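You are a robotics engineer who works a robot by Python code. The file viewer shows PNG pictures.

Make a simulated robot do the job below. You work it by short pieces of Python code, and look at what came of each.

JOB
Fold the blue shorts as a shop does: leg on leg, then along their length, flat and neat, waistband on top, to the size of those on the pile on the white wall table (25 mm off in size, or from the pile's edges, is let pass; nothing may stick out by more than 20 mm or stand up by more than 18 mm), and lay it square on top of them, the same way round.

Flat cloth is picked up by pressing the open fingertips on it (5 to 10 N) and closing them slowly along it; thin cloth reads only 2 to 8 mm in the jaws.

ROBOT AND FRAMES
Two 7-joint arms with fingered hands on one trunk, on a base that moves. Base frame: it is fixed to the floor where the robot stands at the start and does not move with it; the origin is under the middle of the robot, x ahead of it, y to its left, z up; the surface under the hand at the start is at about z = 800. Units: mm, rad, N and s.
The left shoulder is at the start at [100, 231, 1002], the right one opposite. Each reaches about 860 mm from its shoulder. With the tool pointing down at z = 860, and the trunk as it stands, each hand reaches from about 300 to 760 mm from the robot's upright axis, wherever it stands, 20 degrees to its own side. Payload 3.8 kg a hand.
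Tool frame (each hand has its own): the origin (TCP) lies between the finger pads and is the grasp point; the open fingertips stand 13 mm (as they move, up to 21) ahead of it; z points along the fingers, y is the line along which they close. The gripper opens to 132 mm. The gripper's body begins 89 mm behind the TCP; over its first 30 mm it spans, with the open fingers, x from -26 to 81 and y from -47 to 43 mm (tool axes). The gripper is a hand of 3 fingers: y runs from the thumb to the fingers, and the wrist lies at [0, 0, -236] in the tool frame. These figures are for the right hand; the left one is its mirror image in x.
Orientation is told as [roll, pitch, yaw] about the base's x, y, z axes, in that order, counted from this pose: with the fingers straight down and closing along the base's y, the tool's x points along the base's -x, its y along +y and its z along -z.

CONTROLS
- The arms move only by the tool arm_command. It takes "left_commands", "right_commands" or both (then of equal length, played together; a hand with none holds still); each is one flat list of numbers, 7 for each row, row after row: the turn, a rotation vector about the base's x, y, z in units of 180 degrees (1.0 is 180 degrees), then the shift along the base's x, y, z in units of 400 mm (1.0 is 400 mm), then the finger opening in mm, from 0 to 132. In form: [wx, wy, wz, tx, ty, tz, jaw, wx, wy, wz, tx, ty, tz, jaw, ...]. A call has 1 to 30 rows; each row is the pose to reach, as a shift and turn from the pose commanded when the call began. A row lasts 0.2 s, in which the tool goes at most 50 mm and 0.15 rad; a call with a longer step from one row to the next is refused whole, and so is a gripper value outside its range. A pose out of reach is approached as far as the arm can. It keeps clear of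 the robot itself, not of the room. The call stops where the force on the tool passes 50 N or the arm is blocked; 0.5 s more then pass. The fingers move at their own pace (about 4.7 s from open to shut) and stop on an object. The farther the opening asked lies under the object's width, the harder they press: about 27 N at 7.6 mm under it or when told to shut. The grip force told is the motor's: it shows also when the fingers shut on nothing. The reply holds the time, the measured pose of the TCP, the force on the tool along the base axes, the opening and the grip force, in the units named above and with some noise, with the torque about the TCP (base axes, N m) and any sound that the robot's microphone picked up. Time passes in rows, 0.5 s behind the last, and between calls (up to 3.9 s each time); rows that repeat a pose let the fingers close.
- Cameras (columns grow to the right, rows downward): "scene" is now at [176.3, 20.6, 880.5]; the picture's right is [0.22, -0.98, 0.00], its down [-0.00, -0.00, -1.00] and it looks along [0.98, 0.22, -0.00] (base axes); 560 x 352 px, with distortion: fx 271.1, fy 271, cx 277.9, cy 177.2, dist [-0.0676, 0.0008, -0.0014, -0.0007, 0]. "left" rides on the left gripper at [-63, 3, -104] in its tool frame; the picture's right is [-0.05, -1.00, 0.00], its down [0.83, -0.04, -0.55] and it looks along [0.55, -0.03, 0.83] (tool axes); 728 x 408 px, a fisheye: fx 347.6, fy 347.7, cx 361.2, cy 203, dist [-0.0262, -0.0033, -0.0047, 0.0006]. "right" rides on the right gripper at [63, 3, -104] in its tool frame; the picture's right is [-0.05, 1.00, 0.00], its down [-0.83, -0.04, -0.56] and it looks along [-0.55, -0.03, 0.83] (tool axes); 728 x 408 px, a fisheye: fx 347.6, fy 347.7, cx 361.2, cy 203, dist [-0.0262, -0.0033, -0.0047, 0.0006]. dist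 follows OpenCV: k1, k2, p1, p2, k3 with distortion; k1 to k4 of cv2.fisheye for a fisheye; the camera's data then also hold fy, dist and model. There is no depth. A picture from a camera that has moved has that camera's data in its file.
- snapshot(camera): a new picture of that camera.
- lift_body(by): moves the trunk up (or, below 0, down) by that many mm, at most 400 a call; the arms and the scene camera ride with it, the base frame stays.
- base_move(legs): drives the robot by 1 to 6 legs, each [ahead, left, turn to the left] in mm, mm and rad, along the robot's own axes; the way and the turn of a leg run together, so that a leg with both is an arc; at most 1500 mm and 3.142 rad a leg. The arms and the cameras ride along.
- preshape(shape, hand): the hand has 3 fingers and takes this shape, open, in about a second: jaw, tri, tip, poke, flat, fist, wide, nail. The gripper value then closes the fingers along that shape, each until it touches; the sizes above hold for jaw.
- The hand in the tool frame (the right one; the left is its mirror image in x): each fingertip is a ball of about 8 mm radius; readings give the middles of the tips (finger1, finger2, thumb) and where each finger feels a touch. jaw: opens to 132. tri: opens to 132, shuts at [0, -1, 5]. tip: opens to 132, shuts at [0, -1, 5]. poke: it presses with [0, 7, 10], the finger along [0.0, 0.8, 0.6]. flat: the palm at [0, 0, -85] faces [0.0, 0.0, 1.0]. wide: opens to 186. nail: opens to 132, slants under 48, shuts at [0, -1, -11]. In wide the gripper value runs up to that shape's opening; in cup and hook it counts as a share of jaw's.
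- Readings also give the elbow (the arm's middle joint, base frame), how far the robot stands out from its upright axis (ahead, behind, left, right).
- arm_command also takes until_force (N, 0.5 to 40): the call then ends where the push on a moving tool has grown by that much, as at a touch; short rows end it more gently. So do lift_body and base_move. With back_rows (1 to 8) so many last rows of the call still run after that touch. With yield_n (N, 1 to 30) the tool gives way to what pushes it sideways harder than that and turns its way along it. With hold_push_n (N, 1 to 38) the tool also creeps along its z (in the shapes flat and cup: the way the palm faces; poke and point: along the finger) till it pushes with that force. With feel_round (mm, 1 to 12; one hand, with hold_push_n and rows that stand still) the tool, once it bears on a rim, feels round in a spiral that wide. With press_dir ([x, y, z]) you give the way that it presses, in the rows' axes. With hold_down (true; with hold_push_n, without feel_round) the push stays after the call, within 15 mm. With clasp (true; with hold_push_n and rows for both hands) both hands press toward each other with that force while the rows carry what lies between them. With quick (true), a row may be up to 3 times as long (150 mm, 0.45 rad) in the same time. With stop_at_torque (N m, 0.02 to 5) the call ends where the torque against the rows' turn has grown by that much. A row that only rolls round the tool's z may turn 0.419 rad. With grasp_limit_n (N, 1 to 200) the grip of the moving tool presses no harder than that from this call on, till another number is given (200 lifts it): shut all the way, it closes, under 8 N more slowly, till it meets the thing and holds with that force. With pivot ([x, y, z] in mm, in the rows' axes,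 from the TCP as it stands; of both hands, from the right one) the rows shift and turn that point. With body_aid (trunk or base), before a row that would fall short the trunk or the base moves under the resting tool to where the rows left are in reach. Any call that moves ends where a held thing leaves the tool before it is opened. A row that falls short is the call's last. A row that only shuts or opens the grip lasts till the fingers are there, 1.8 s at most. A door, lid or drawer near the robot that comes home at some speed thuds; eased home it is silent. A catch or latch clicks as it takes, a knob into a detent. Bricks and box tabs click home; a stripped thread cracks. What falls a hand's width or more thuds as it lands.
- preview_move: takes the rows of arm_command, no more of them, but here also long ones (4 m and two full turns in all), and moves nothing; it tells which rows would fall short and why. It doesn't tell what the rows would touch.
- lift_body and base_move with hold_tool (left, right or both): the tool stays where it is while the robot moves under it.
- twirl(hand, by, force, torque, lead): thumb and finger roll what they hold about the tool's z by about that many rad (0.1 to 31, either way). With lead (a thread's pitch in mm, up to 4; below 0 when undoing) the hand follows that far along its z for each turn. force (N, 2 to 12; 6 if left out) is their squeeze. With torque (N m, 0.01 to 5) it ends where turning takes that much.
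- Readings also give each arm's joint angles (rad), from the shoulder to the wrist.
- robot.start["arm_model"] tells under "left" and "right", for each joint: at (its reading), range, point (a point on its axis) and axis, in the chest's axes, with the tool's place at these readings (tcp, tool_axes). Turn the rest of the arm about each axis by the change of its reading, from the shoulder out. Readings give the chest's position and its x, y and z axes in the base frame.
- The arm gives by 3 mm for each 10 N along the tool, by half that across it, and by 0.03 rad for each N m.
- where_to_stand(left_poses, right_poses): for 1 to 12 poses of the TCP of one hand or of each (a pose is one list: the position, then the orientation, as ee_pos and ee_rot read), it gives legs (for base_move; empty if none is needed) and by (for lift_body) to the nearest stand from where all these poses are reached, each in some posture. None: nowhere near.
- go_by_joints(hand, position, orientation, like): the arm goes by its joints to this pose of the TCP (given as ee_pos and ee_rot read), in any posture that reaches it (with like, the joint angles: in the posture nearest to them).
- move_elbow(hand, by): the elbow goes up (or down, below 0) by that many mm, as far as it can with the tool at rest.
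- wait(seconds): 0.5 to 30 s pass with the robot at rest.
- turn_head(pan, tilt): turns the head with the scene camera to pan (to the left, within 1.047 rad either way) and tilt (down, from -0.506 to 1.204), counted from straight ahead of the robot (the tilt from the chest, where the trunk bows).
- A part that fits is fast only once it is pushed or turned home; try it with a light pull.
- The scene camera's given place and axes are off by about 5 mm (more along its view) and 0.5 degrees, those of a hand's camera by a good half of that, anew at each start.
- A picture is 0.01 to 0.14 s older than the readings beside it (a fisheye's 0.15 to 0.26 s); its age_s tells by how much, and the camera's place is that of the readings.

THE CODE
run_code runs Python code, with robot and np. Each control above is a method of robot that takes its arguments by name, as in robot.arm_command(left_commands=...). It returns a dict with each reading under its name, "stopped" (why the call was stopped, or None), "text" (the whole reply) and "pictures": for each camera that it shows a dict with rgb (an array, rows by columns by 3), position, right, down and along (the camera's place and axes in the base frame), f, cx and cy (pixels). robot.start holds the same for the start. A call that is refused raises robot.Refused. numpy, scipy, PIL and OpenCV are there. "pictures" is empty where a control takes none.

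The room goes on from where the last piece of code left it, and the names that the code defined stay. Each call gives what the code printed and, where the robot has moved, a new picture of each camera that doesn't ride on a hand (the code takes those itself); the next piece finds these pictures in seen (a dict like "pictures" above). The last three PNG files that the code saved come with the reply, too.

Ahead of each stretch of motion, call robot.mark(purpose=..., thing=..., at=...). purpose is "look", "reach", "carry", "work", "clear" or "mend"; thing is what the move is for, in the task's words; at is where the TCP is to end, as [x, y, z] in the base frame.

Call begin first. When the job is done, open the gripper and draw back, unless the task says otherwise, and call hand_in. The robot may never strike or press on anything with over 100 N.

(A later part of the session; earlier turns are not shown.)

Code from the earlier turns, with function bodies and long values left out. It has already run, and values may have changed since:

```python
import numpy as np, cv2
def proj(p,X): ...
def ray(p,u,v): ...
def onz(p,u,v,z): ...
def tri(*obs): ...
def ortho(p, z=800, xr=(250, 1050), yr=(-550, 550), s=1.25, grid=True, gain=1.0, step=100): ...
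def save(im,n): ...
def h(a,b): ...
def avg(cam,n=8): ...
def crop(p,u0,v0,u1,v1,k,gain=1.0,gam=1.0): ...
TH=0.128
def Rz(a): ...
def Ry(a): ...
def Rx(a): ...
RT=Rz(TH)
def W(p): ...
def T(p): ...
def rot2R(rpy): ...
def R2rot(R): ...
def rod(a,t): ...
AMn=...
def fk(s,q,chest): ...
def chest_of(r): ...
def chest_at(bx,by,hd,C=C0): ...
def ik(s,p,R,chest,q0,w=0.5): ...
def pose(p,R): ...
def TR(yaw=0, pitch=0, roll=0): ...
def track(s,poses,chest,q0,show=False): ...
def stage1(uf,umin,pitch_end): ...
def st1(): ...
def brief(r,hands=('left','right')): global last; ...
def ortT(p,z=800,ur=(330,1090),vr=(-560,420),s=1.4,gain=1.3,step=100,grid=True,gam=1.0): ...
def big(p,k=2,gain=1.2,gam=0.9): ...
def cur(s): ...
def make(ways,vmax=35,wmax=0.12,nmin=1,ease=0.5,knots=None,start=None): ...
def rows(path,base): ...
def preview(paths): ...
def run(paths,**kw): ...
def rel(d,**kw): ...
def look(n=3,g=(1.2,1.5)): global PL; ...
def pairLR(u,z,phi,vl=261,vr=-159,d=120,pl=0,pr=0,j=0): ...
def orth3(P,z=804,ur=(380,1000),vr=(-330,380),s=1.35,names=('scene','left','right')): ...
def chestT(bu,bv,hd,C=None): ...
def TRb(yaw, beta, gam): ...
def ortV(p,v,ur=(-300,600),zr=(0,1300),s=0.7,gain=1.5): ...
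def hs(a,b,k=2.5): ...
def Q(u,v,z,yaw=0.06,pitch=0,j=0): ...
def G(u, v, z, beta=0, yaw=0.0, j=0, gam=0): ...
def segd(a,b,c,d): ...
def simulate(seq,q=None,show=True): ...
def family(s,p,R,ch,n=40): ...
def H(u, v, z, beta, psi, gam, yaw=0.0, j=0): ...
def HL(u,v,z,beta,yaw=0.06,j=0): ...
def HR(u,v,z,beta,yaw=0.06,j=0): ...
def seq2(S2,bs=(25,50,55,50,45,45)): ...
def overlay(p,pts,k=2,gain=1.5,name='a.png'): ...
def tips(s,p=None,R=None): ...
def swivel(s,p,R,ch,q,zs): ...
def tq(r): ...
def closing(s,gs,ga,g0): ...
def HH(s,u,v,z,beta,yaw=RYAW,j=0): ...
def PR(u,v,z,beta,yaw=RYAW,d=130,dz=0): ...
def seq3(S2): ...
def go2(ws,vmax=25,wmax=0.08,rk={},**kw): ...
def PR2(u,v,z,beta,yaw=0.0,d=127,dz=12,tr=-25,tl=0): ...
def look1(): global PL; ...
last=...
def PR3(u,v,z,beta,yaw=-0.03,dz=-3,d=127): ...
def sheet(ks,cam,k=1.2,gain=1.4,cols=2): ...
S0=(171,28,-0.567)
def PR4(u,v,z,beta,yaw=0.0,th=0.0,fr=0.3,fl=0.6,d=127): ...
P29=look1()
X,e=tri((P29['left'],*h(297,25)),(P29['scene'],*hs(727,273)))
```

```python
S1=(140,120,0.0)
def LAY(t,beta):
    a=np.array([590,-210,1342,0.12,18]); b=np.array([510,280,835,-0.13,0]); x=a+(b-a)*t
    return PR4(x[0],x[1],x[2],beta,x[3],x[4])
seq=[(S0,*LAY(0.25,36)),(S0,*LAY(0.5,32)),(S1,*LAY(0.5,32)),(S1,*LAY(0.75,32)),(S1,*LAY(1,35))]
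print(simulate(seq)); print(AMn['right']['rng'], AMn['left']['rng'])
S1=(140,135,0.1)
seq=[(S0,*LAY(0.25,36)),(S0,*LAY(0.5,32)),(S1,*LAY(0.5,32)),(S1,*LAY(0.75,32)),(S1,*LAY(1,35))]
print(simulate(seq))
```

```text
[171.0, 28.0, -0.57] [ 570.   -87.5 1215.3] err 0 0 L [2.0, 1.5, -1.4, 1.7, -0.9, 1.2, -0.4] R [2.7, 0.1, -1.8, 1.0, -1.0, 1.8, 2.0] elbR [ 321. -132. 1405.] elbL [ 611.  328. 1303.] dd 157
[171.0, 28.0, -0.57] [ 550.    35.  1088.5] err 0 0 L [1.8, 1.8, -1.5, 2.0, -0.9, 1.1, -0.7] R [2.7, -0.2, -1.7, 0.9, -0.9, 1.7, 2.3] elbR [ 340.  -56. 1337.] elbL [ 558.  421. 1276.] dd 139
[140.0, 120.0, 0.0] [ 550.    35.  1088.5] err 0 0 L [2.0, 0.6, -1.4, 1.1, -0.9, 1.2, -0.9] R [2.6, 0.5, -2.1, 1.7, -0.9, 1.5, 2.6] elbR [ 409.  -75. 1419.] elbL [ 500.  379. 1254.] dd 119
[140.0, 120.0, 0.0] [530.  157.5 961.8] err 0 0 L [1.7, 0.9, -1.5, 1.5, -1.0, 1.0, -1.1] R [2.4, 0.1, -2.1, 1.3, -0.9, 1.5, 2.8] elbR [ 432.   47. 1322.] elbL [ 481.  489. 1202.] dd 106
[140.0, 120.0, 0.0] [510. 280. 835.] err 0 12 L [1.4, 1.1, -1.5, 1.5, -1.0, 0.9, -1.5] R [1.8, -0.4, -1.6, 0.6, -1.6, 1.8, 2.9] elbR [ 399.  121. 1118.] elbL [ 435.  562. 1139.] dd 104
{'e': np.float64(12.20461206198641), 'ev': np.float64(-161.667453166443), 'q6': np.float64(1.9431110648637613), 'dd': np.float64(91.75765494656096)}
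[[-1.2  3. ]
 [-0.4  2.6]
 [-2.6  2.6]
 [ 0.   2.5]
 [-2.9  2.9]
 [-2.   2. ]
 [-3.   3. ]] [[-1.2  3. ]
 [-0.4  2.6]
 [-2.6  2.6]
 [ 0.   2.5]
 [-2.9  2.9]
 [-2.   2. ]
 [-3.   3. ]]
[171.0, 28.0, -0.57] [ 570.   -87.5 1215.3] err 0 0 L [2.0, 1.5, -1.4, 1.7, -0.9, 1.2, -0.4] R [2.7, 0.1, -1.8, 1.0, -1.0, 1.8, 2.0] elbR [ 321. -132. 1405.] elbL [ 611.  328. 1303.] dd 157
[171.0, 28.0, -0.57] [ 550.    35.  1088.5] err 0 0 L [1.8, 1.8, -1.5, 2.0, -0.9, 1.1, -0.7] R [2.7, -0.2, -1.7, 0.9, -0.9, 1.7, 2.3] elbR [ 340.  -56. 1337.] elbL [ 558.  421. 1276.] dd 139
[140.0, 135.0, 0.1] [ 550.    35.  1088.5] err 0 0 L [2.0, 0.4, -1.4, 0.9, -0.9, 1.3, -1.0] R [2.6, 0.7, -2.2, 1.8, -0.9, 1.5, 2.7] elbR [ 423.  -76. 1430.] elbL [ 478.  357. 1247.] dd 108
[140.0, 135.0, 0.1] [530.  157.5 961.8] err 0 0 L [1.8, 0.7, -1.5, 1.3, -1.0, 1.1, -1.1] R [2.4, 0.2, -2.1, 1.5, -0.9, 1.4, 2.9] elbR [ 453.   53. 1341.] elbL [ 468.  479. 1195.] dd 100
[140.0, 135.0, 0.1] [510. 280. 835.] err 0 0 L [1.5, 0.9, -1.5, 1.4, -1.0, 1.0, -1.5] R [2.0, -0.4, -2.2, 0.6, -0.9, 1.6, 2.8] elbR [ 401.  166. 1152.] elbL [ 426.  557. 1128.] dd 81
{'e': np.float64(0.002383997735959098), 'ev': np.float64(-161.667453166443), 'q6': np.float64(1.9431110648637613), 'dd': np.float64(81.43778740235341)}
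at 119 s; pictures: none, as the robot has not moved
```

```python
def PR5(u,v,z,beta,yaw,th,hy,gr,gl,d=127,bl=None):
    L,_=PR3(0,0,0,beta if bl is None else bl,yaw=0.0,dz=0,d=d); _,R=PR3(0,0,0,beta,yaw=0.0,dz=0,d=d)
    M=lambda y,g:RT@Rz(y)@Ry(np.radians(g))@RT.T
    o=W([u,v,z])
    return (o+M(yaw,th)@L[0],M(hy,gl)@L[1],0),(o,M(hy,gr)@R[1],0)
def LAY(t,beta):
    a=np.array([590,-210,1342,0.12,18,0.12,5.4,10.8]); b=np.array([510,280,835,-0.13,0,0.02,-3,8]); x=a+(b-a)*t
    return PR5(x[0],x[1],x[2],beta,*x[3:])
for S1 in [(140,120,0.0),(150,130,0.0),(150,130,-0.08)]:
    seq=[(S0,*LAY(0.25,36)),(S0,*LAY(0.5,32)),(S1,*LAY(0.5,32)),(S1,*LAY(0.75,30)),(S1,*LAY(1,30))]
    print(simulate(seq))
```

```text
[171.0, 28.0, -0.57] [ 570.   -87.5 1215.3] err 0 0 L [2.0, 1.5, -1.4, 1.7, -0.9, 1.2, -0.4] R [2.7, 0.1, -1.8, 1.0, -1.0, 1.8, 2.0] elbR [ 317. -137. 1411.] elbL [ 610.  329. 1303.] dd 165
[171.0, 28.0, -0.57] [ 550.    35.  1088.5] err 0 0 L [1.8, 1.8, -1.5, 2.0, -0.9, 1.1, -0.6] R [2.7, -0.2, -1.7, 1.0, -0.9, 1.7, 2.3] elbR [ 336.  -63. 1351.] elbL [ 558.  421. 1276.] dd 156
[140.0, 120.0, 0.0] [ 550.    35.  1088.5] err 0 0 L [2.0, 0.6, -1.4, 1.1, -0.9, 1.2, -0.8] R [2.6, 0.5, -2.1, 1.7, -0.9, 1.5, 2.6] elbR [ 403.  -77. 1425.] elbL [ 501.  378. 1253.] dd 134
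[140.0, 120.0, 0.0] [530.  157.5 961.8] err 0 0 L [1.7, 0.8, -1.5, 1.4, -1.0, 1.1, -1.0] R [2.5, 0.1, -2.0, 1.5, -0.9, 1.4, 2.8] elbR [ 427.   41. 1338.] elbL [ 484.  480. 1205.] dd 128
[140.0, 120.0, 0.0] [510. 280. 835.] err 0 0 L [1.5, 1.0, -1.5, 1.5, -1.0, 1.0, -1.2] R [1.9, -0.4, -1.8, 0.7, -1.4, 1.7, 2.8] elbR [ 398.  127. 1139.] elbL [ 447.  548. 1150.] dd 117
{'e': np.float64(0.024437496441428466), 'ev': np.float64(-163.52713187812242), 'q6': np.float64(1.9333698185385217), 'dd': np.float64(117.06441377790966)}
[171.0, 28.0, -0.57] [ 570.   -87.5 1215.3] err 0 0 L [2.0, 1.5, -1.4, 1.7, -0.9, 1.2, -0.4] R [2.7, 0.1, -1.8, 1.0, -1.0, 1.8, 2.0] elbR [ 317. -137. 1411.] elbL [ 610.  329. 1303.] dd 165
[171.0, 28.0, -0.57] [ 550.    35.  1088.5] err 0 0 L [1.8, 1.8, -1.5, 2.0, -0.9, 1.1, -0.6] R [2.7, -0.2, -1.7, 1.0, -0.9, 1.7, 2.3] elbR [ 336.  -63. 1351.] elbL [ 558.  421. 1276.] dd 156
[150.0, 130.0, 0.0] [ 550.    35.  1088.5] err 0 0 L [2.0, 0.6, -1.4, 1.1, -0.9, 1.2, -0.8] R [2.6, 0.6, -2.1, 1.8, -0.9, 1.5, 2.6] elbR [ 408.  -76. 1431.] elbL [ 510.  387. 1255.] dd 138
[150.0, 130.0, 0.0] [530.  157.5 961.8] err 0 0 L [1.7, 0.8, -1.5, 1.5, -1.0, 1.1, -0.9] R [2.5, 0.1, -2.1, 1.5, -0.9, 1.3, 2.9] elbR [ 436.   45. 1346.] elbL [ 494.  489. 1207.] dd 134
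[150.0, 130.0, 0.0] [510. 280. 835.] err 0 0 L [1.5, 1.0, -1.5, 1.5, -1.0, 1.0, -1.2] R [2.1, -0.4, -2.1, 0.8, -1.0, 1.5, 2.9] elbR [ 401.  147. 1184.] elbL [ 456.  559. 1152.] dd 124
{'e': np.float64(0.003002276478482462), 'ev': np.float64(-163.52713187812242), 'q6': np.float64(1.9333698185385217), 'dd': np.float64(123.86972614666925)}
[171.0, 28.0, -0.57] [ 570.   -87.5 1215.3] err 0 0 L [2.0, 1.5, -1.4, 1.7, -0.9, 1.2, -0.4] R [2.7, 0.1, -1.8, 1.0, -1.0, 1.8, 2.0] elbR [ 317. -137. 1411.] elbL [ 610.  329. 1303.] dd 165
[171.0, 28.0, -0.57] [ 550.    35.  1088.5] err 0 0 L [1.8, 1.8, -1.5, 2.0, -0.9, 1.1, -0.6] R [2.7, -0.2, -1.7, 1.0, -0.9, 1.7, 2.3] elbR [ 336.  -63. 1351.] elbL [ 558.  421. 1276.] dd 156
[150.0, 130.0, -0.08] [ 550.    35.  1088.5] err 0 0 L [1.9, 0.7, -1.4, 1.3, -0.9, 1.2, -0.7] R [2.6, 0.5, -2.0, 1.7, -1.0, 1.5, 2.6] elbR [ 396.  -74. 1425.] elbL [ 526.  400. 1259.] dd 145
[150.0, 130.0, -0.08] [530.  157.5 961.8] err 0 0 L [1.7, 1.0, -1.5, 1.6, -1.0, 1.0, -0.9] R [2.5, 0.1, -2.0, 1.5, -0.9, 1.4, 2.8] elbR [ 422.   43. 1338.] elbL [ 507.  498. 1212.] dd 141
[150.0, 130.0, -0.08] [510. 280. 835.] err 0 3 L [1.4, 1.1, -1.5, 1.6, -1.0, 0.9, -1.2] R [1.8, -0.4, -1.6, 0.8, -1.7, 1.8, 2.9] elbR [ 408.  112. 1123.] elbL [ 468.  566. 1161.] dd 134
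{'e': np.float64(2.6949428080705493), 'ev': np.float64(-163.52713187812242), 'q6': np.float64(1.9333698185385217), 'dd': np.float64(132.99385539306667)}
at 119 s; pictures: none, as the robot has not moved
```

```python
def LAY(t,beta):
    a=np.array([588,-198,1316,0.12,18,0.12,5.4,10.8]); b=np.array([510,284,835,-0.13,0,0.02,-3,8]); x=a+(b-a)*t
    return PR5(x[0],x[1],x[2],beta,*x[3:])
robot.mark(purpose='mend',thing='blue shorts',at=[float(x) for x in LAY(1,30)[1][0]])
r=go2([LAY(0,39),LAY(0.25,36),LAY(0.49,32)],vmax=22)
P31=look1()
```

```text
t 123.9 stopped None
  left T [ 675.7   38.3 1059.7] z_ax [-0.12, -0.54, -0.83] y_ax [0.06, 0.83, -0.55] F [-0.3 -0.3 -1.6] gap 7.6 grip 21.0 elb [ 554.8  426.  1271.9]
     q [1.74, 1.83, -1.44, 2.04, -0.9, 1.03, -0.64] tips [[-11.4, 11.6, 4.7], [12.0, 10.1, 4.1], [0.2, -6.8, 0.5]]
  right T [ 549.3   37.5 1081. ] z_ax [0.1, -0.52, -0.85] y_ax [-0.19, 0.83, -0.53] F [ 0.4 -0.3 -0.5] gap 5.6 grip 21.0 elb [ 336.   -60.5 1347. ]
     q [2.73, -0.2, -1.73, 1.0, -0.93, 1.65, 2.31] tips [[12.4, 9.5, 4.4], [-12.0, 8.0, 4.6], [0.1, -6.6, 2.1]]
  base T [170.8  28.3] -0.567 chest [ 173.4   29.3 1165. ] pitch 0.224 out [480.0, 280.0, 620.0, 310.0] trunk [-461.0, 21.0]
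   ["left joints allow a turn about the tool's z of: [2.269, -3.665]", "right joints allow a turn about the tool's z of: [0.873, -5.411]"]
at 124 s; pictures: scene, a.png, b.png, c.png
```

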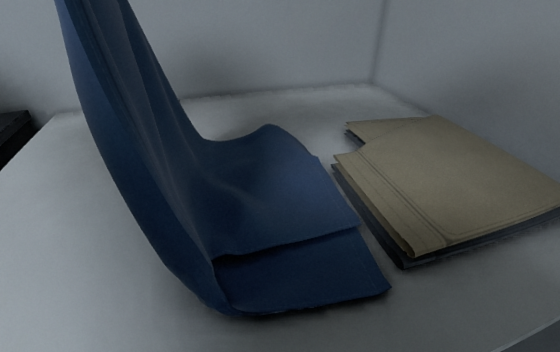

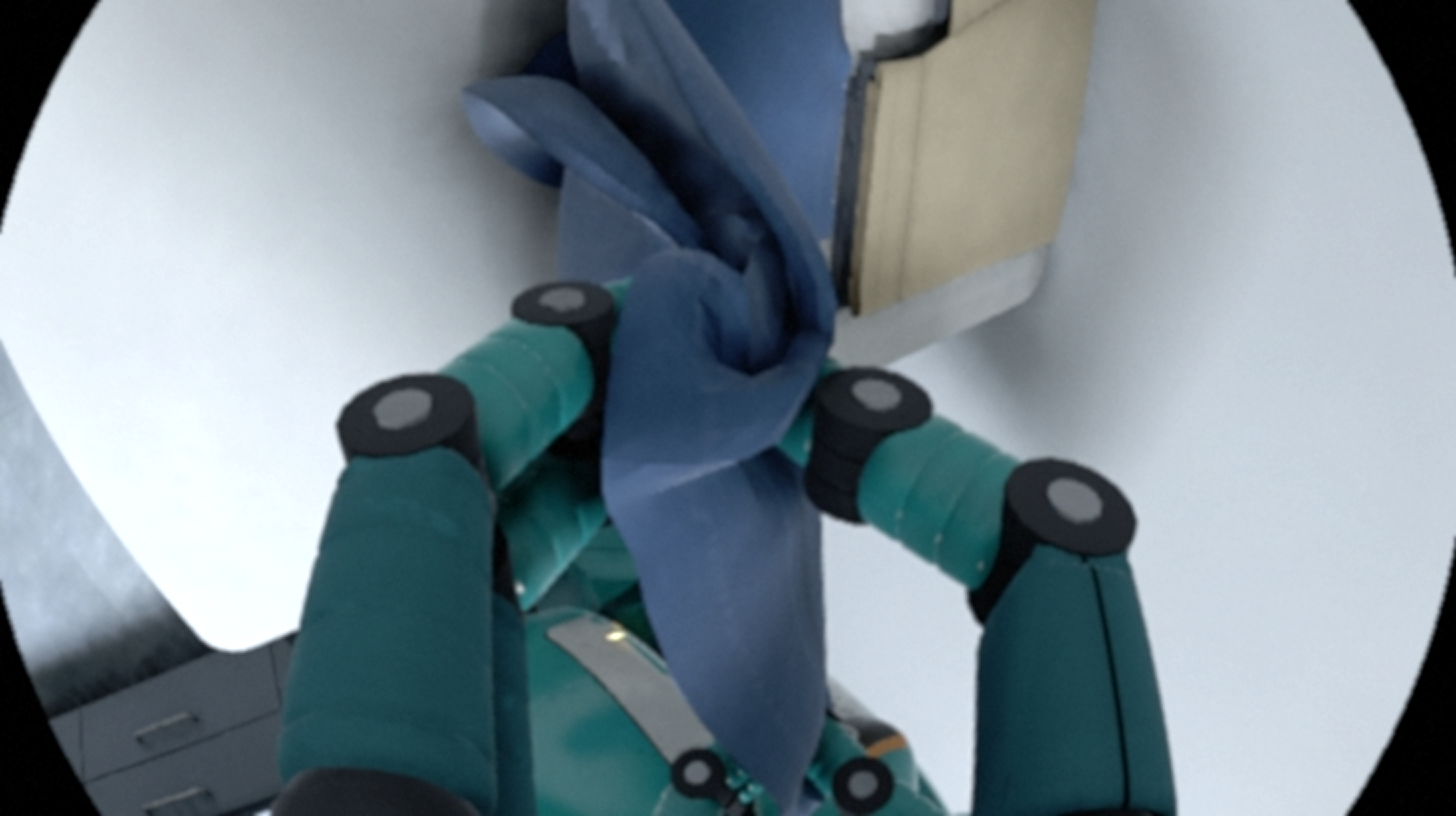

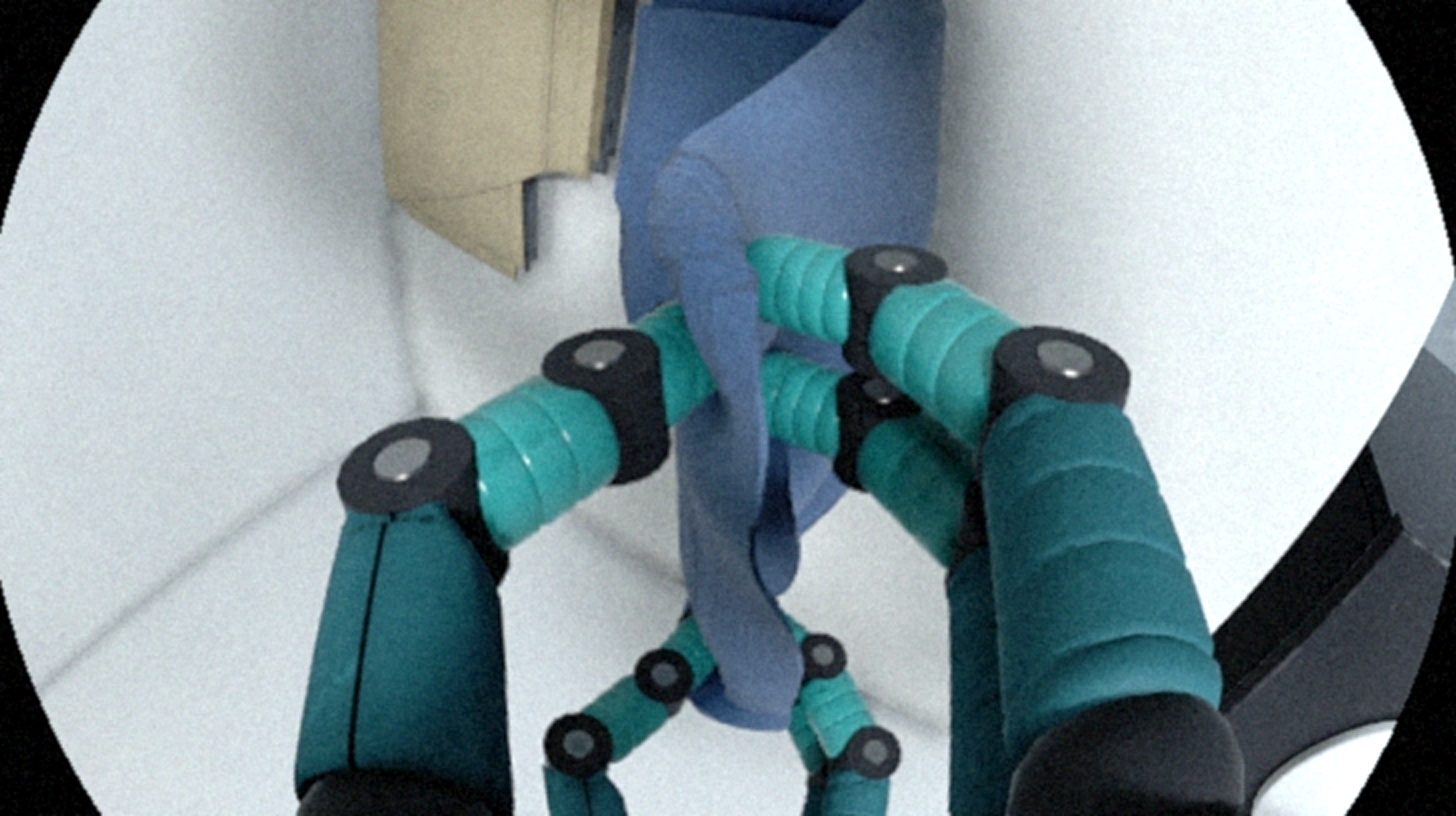

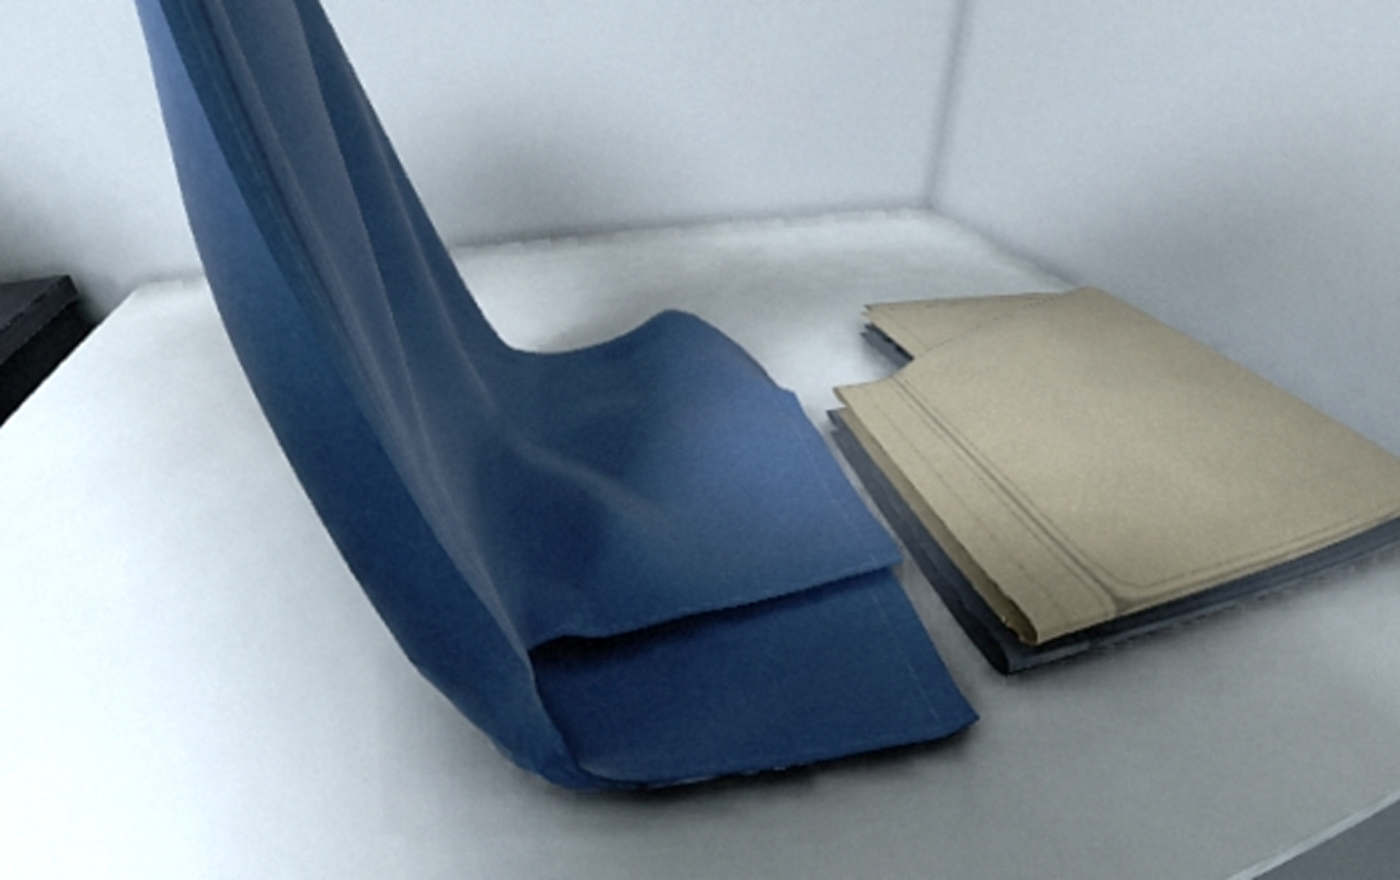

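```python
def baseT():
    b=last['robot x, y, heading']; x=T([b[0],b[1],0]); return x[0],x[1],b[2]-TH
def leg(bu,bv,hd):
    u0,v0,h0=baseT(); tn=hd-h0
    dsp=Rz(-h0)@np.array([bu-u0,bv-v0,0]); way=Rz(-tn/2)@dsp/np.sinc(tn/2/np.pi)
    return [float(way[0]),float(way[1]),float(tn)]
L=leg(150,130,0.0); print(L)
r=robot.base_move(legs=[L],hold_tool='both'); brief(r)
P32=look1()
```

```text
[-49.076991476064784, 93.03352625397964, 0.567]
t 129.7 stopped None
  left T [ 674.8   40.6 1059.7] z_ax [-0.12, -0.54, -0.83] y_ax [0.06, 0.83, -0.55] F [ 0.1  0.4 -1.8] gap 7.2 grip 20.9 elb [ 511.2  397.9 1247. ]
     q [1.93, 0.6, -1.4, 1.17, -0.91, 1.19, -0.78] tips [[-11.4, 11.6, 4.7], [12.0, 10.1, 4.1], [0.0, -7.1, 2.0]]
  right T [ 549.5   39.3 1080.8] z_ax [0.1, -0.52, -0.85] y_ax [-0.2, 0.82, -0.53] F [ 0.5 -0.1 -0.6] gap 5.6 grip 20.3 elb [ 409.4  -68.7 1430.2]
     q [2.65, 0.55, -2.1, 1.79, -0.94, 1.46, 2.62] tips [[12.4, 9.5, 4.4], [-12.0, 8.0, 4.6], [0.1, -6.6, 2.1]]
  base T [153.1 135.6] 0.009 chest [ 151.7  132.2 1165.8] pitch 0.22 out [620.0, 280.0, 340.0, 300.0] trunk [-461.0, 21.0]
at 130 s; pictures: scene, a.png, b.png, c.png
```

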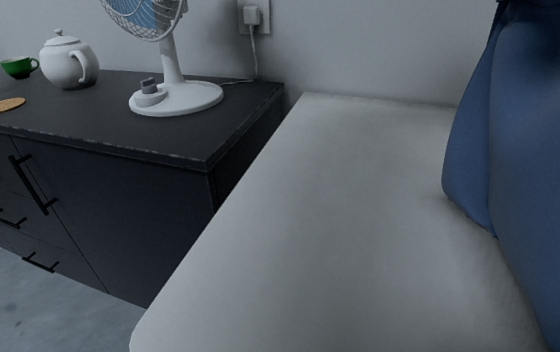

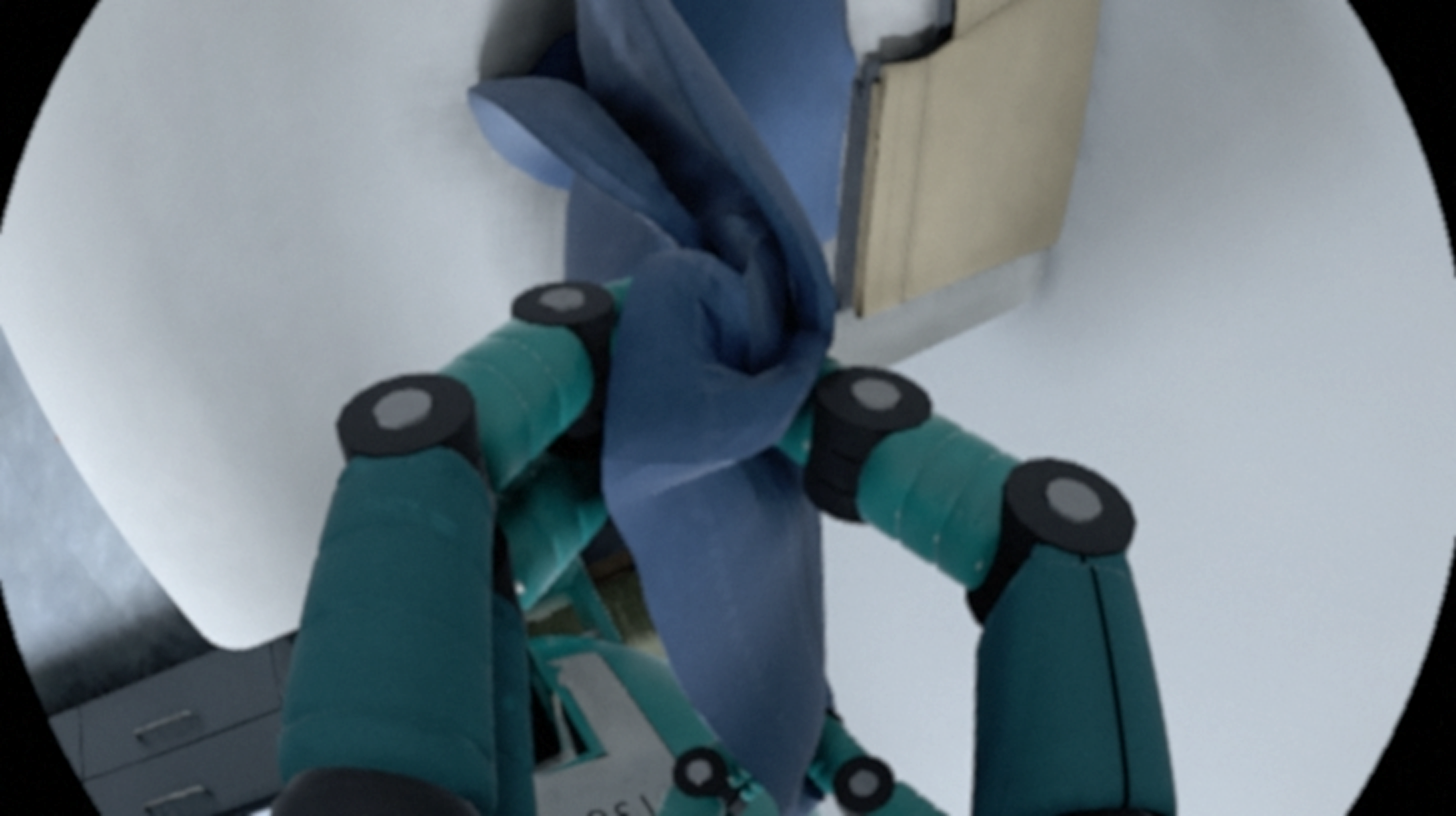

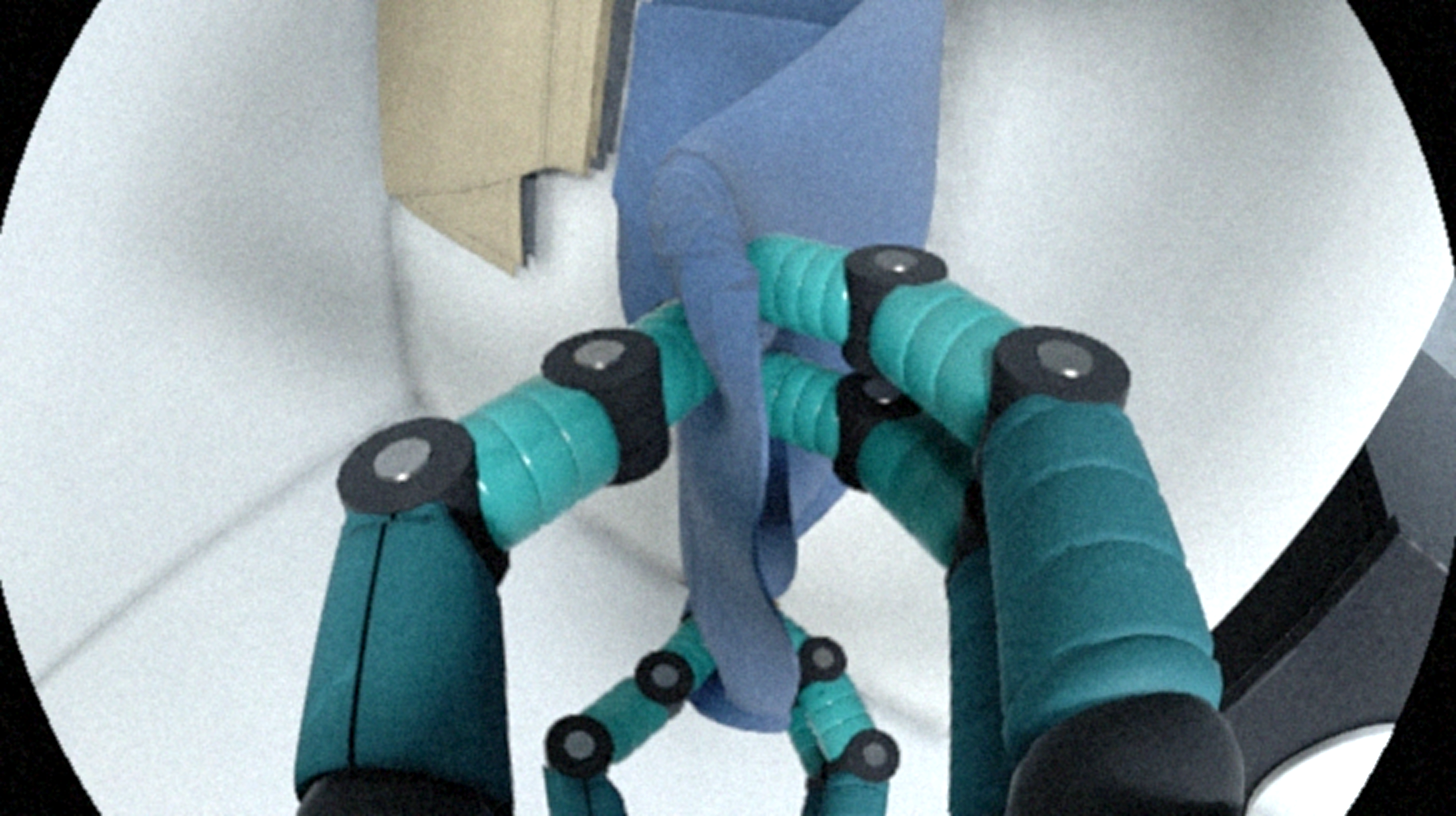

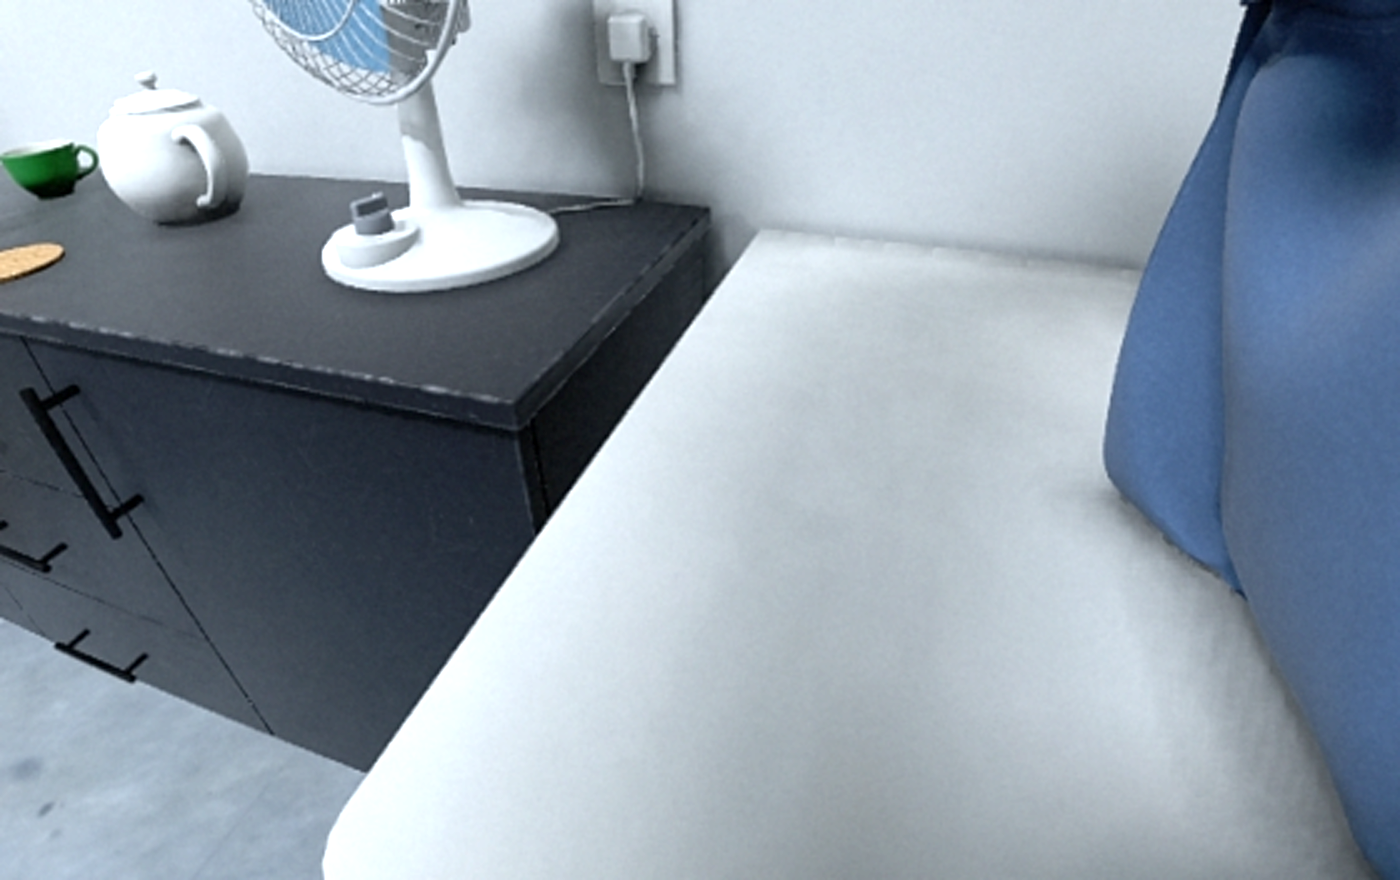

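```python
def lead(w,dl,dr): return ((w[0][0]+W([0,dl,0]),w[0][1],0),(w[1][0]+W([0,dr,0]),w[1][1],0))
r=go2([lead(LAY(0.58,31),48,35),lead(LAY(0.8,30),42,30),lead(LAY(0.98,30),14,3)],vmax=20)
r=robot.turn_head(pan=-0.3,tilt=0.62); brief(r)
P33=look1()
```

```text
t 134.9 stopped None
  left T [637.6 272.7 844. ] z_ax [-0.13, -0.49, -0.86] y_ax [0.12, 0.85, -0.51] F [ 0.5 -0.9 -0.7] gap 7.2 grip 21.0 elb [ 450.9  565.9 1149.9]
     q [1.46, 1.04, -1.48, 1.52, -1.04, 1.01, -1.19] tips [[-11.4, 11.6, 4.7], [12.0, 10.1, 4.1], [0.0, -7.1, 2.0]]
  right T [511.6 277.9 844.8] z_ax [0.13, -0.49, -0.86] y_ax [-0.12, 0.86, -0.5] F [ 0.4 -0.2  0.3] gap 5.6 grip 21.1 elb [ 401.5  149.1 1200.2]
     q [2.21, -0.37, -2.12, 0.86, -0.91, 1.44, 2.83] tips [[12.4, 9.5, 4.4], [-12.0, 8.0, 4.6], [0.1, -6.6, 2.1]]
  base T [153.1 135.7] 0.009 chest [ 152.2  132.3 1165.1] pitch 0.223 out [590.0, 280.0, 510.0, 320.0] trunk [-461.0, 21.0]
   ["left joints allow a turn about the tool's z of: [1.92, -4.887]", "right joints allow a turn about the tool's z of: [0.175, -5.934]"]
t 136.3 stopped None
  left T [637.7 272.5 843.7] z_ax [-0.13, -0.49, -0.86] y_ax [0.12, 0.85, -0.51] F [ 0.6 -0.8 -0.7] gap 7.2 grip 21.0 elb [ 451.8  566.  1150. ]
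     q [1.46, 1.04, -1.48, 1.51, -1.04, 1.01, -1.19] tips [[-11.4, 11.6, 4.7], [12.0, 10.1, 4.1], [0.0, -7.1, 2.0]]
  right T [511.6 277.7 844.9] z_ax [0.13, -0.49, -0.86] y_ax [-0.11, 0.86, -0.5] F [ 0.2  0.2 -0.3] gap 5.6 grip 21.2 elb [ 401.5  149.1 1200.2]
     q [2.21, -0.37, -2.12, 0.86, -0.91, 1.44, 2.84] tips [[12.6, 9.4, 4.2], [-12.0, 8.0, 4.6], [0.1, -6.6, 2.1]]
  base T [153.1 135.7] 0.009 chest [ 152.3  132.3 1165.1] pitch 0.223 out [590.0, 280.0, 510.0, 320.0] trunk [-461.0, 21.0]
at 136 s; pictures: scene, a.png, b.png, c.png
```

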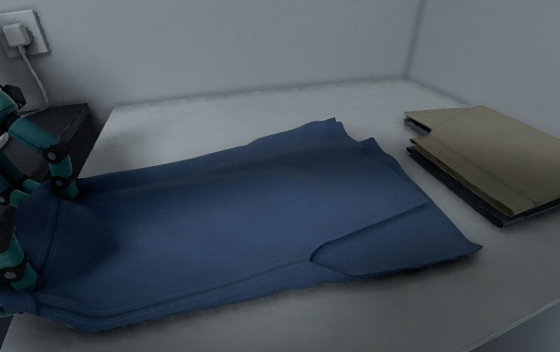

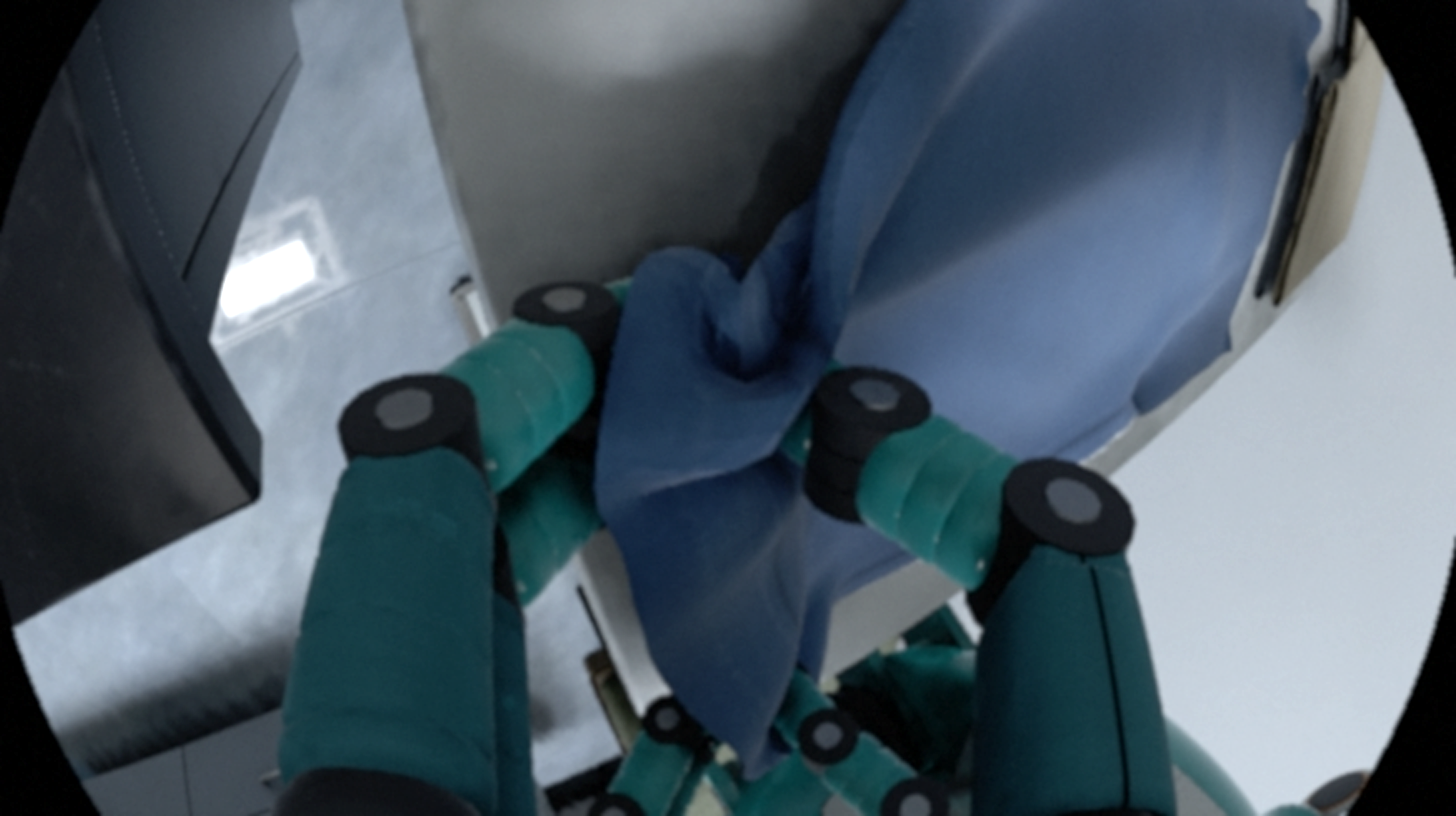

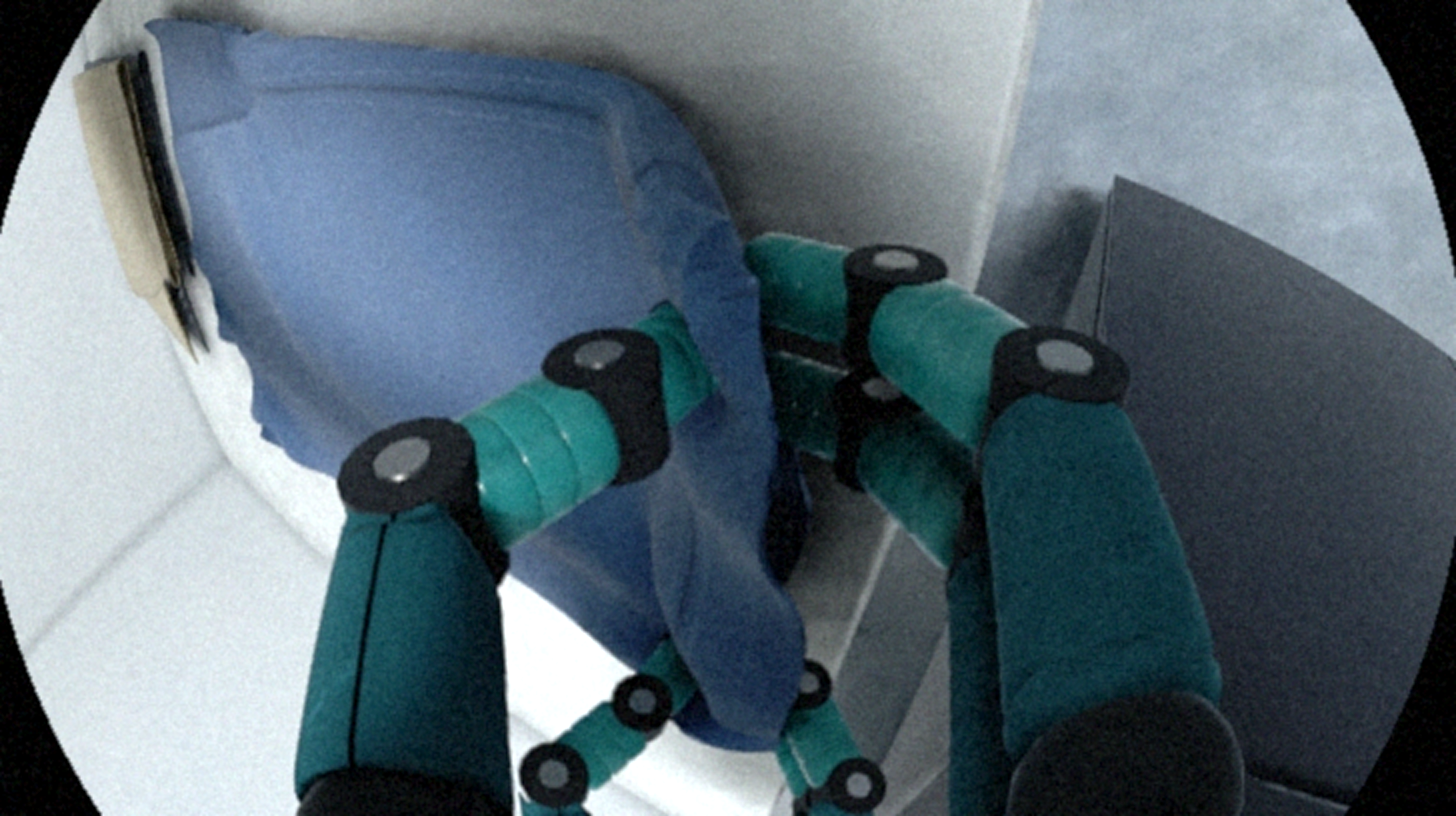

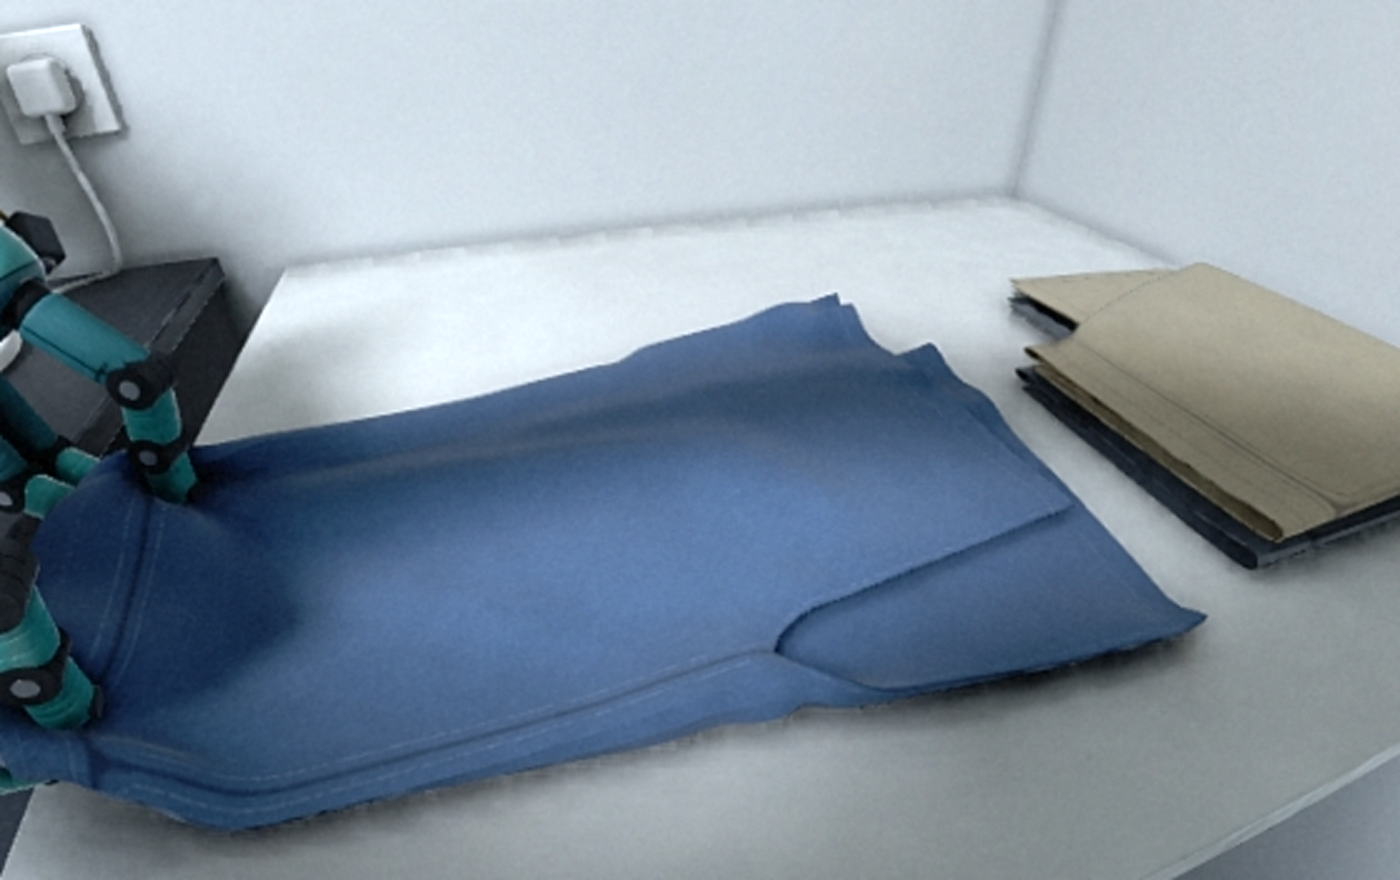

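```python
P33=look(4)
save(ortT(P33['scene'],z=806,ur=(370,900),vr=(-330,330),s=2.0,gain=1.9,step=50),'a.png')
save(ortT(P33['right'],z=806,ur=(370,900),vr=(-330,330),s=2.0,gain=1.6,step=50),'b.png')
save(ortT(P33['left'],z=806,ur=(370,900),vr=(-330,330),s=2.0,gain=1.6,step=50),'c.png')
```

```text
at 136 s; pictures: a.png, b.png, c.png
```

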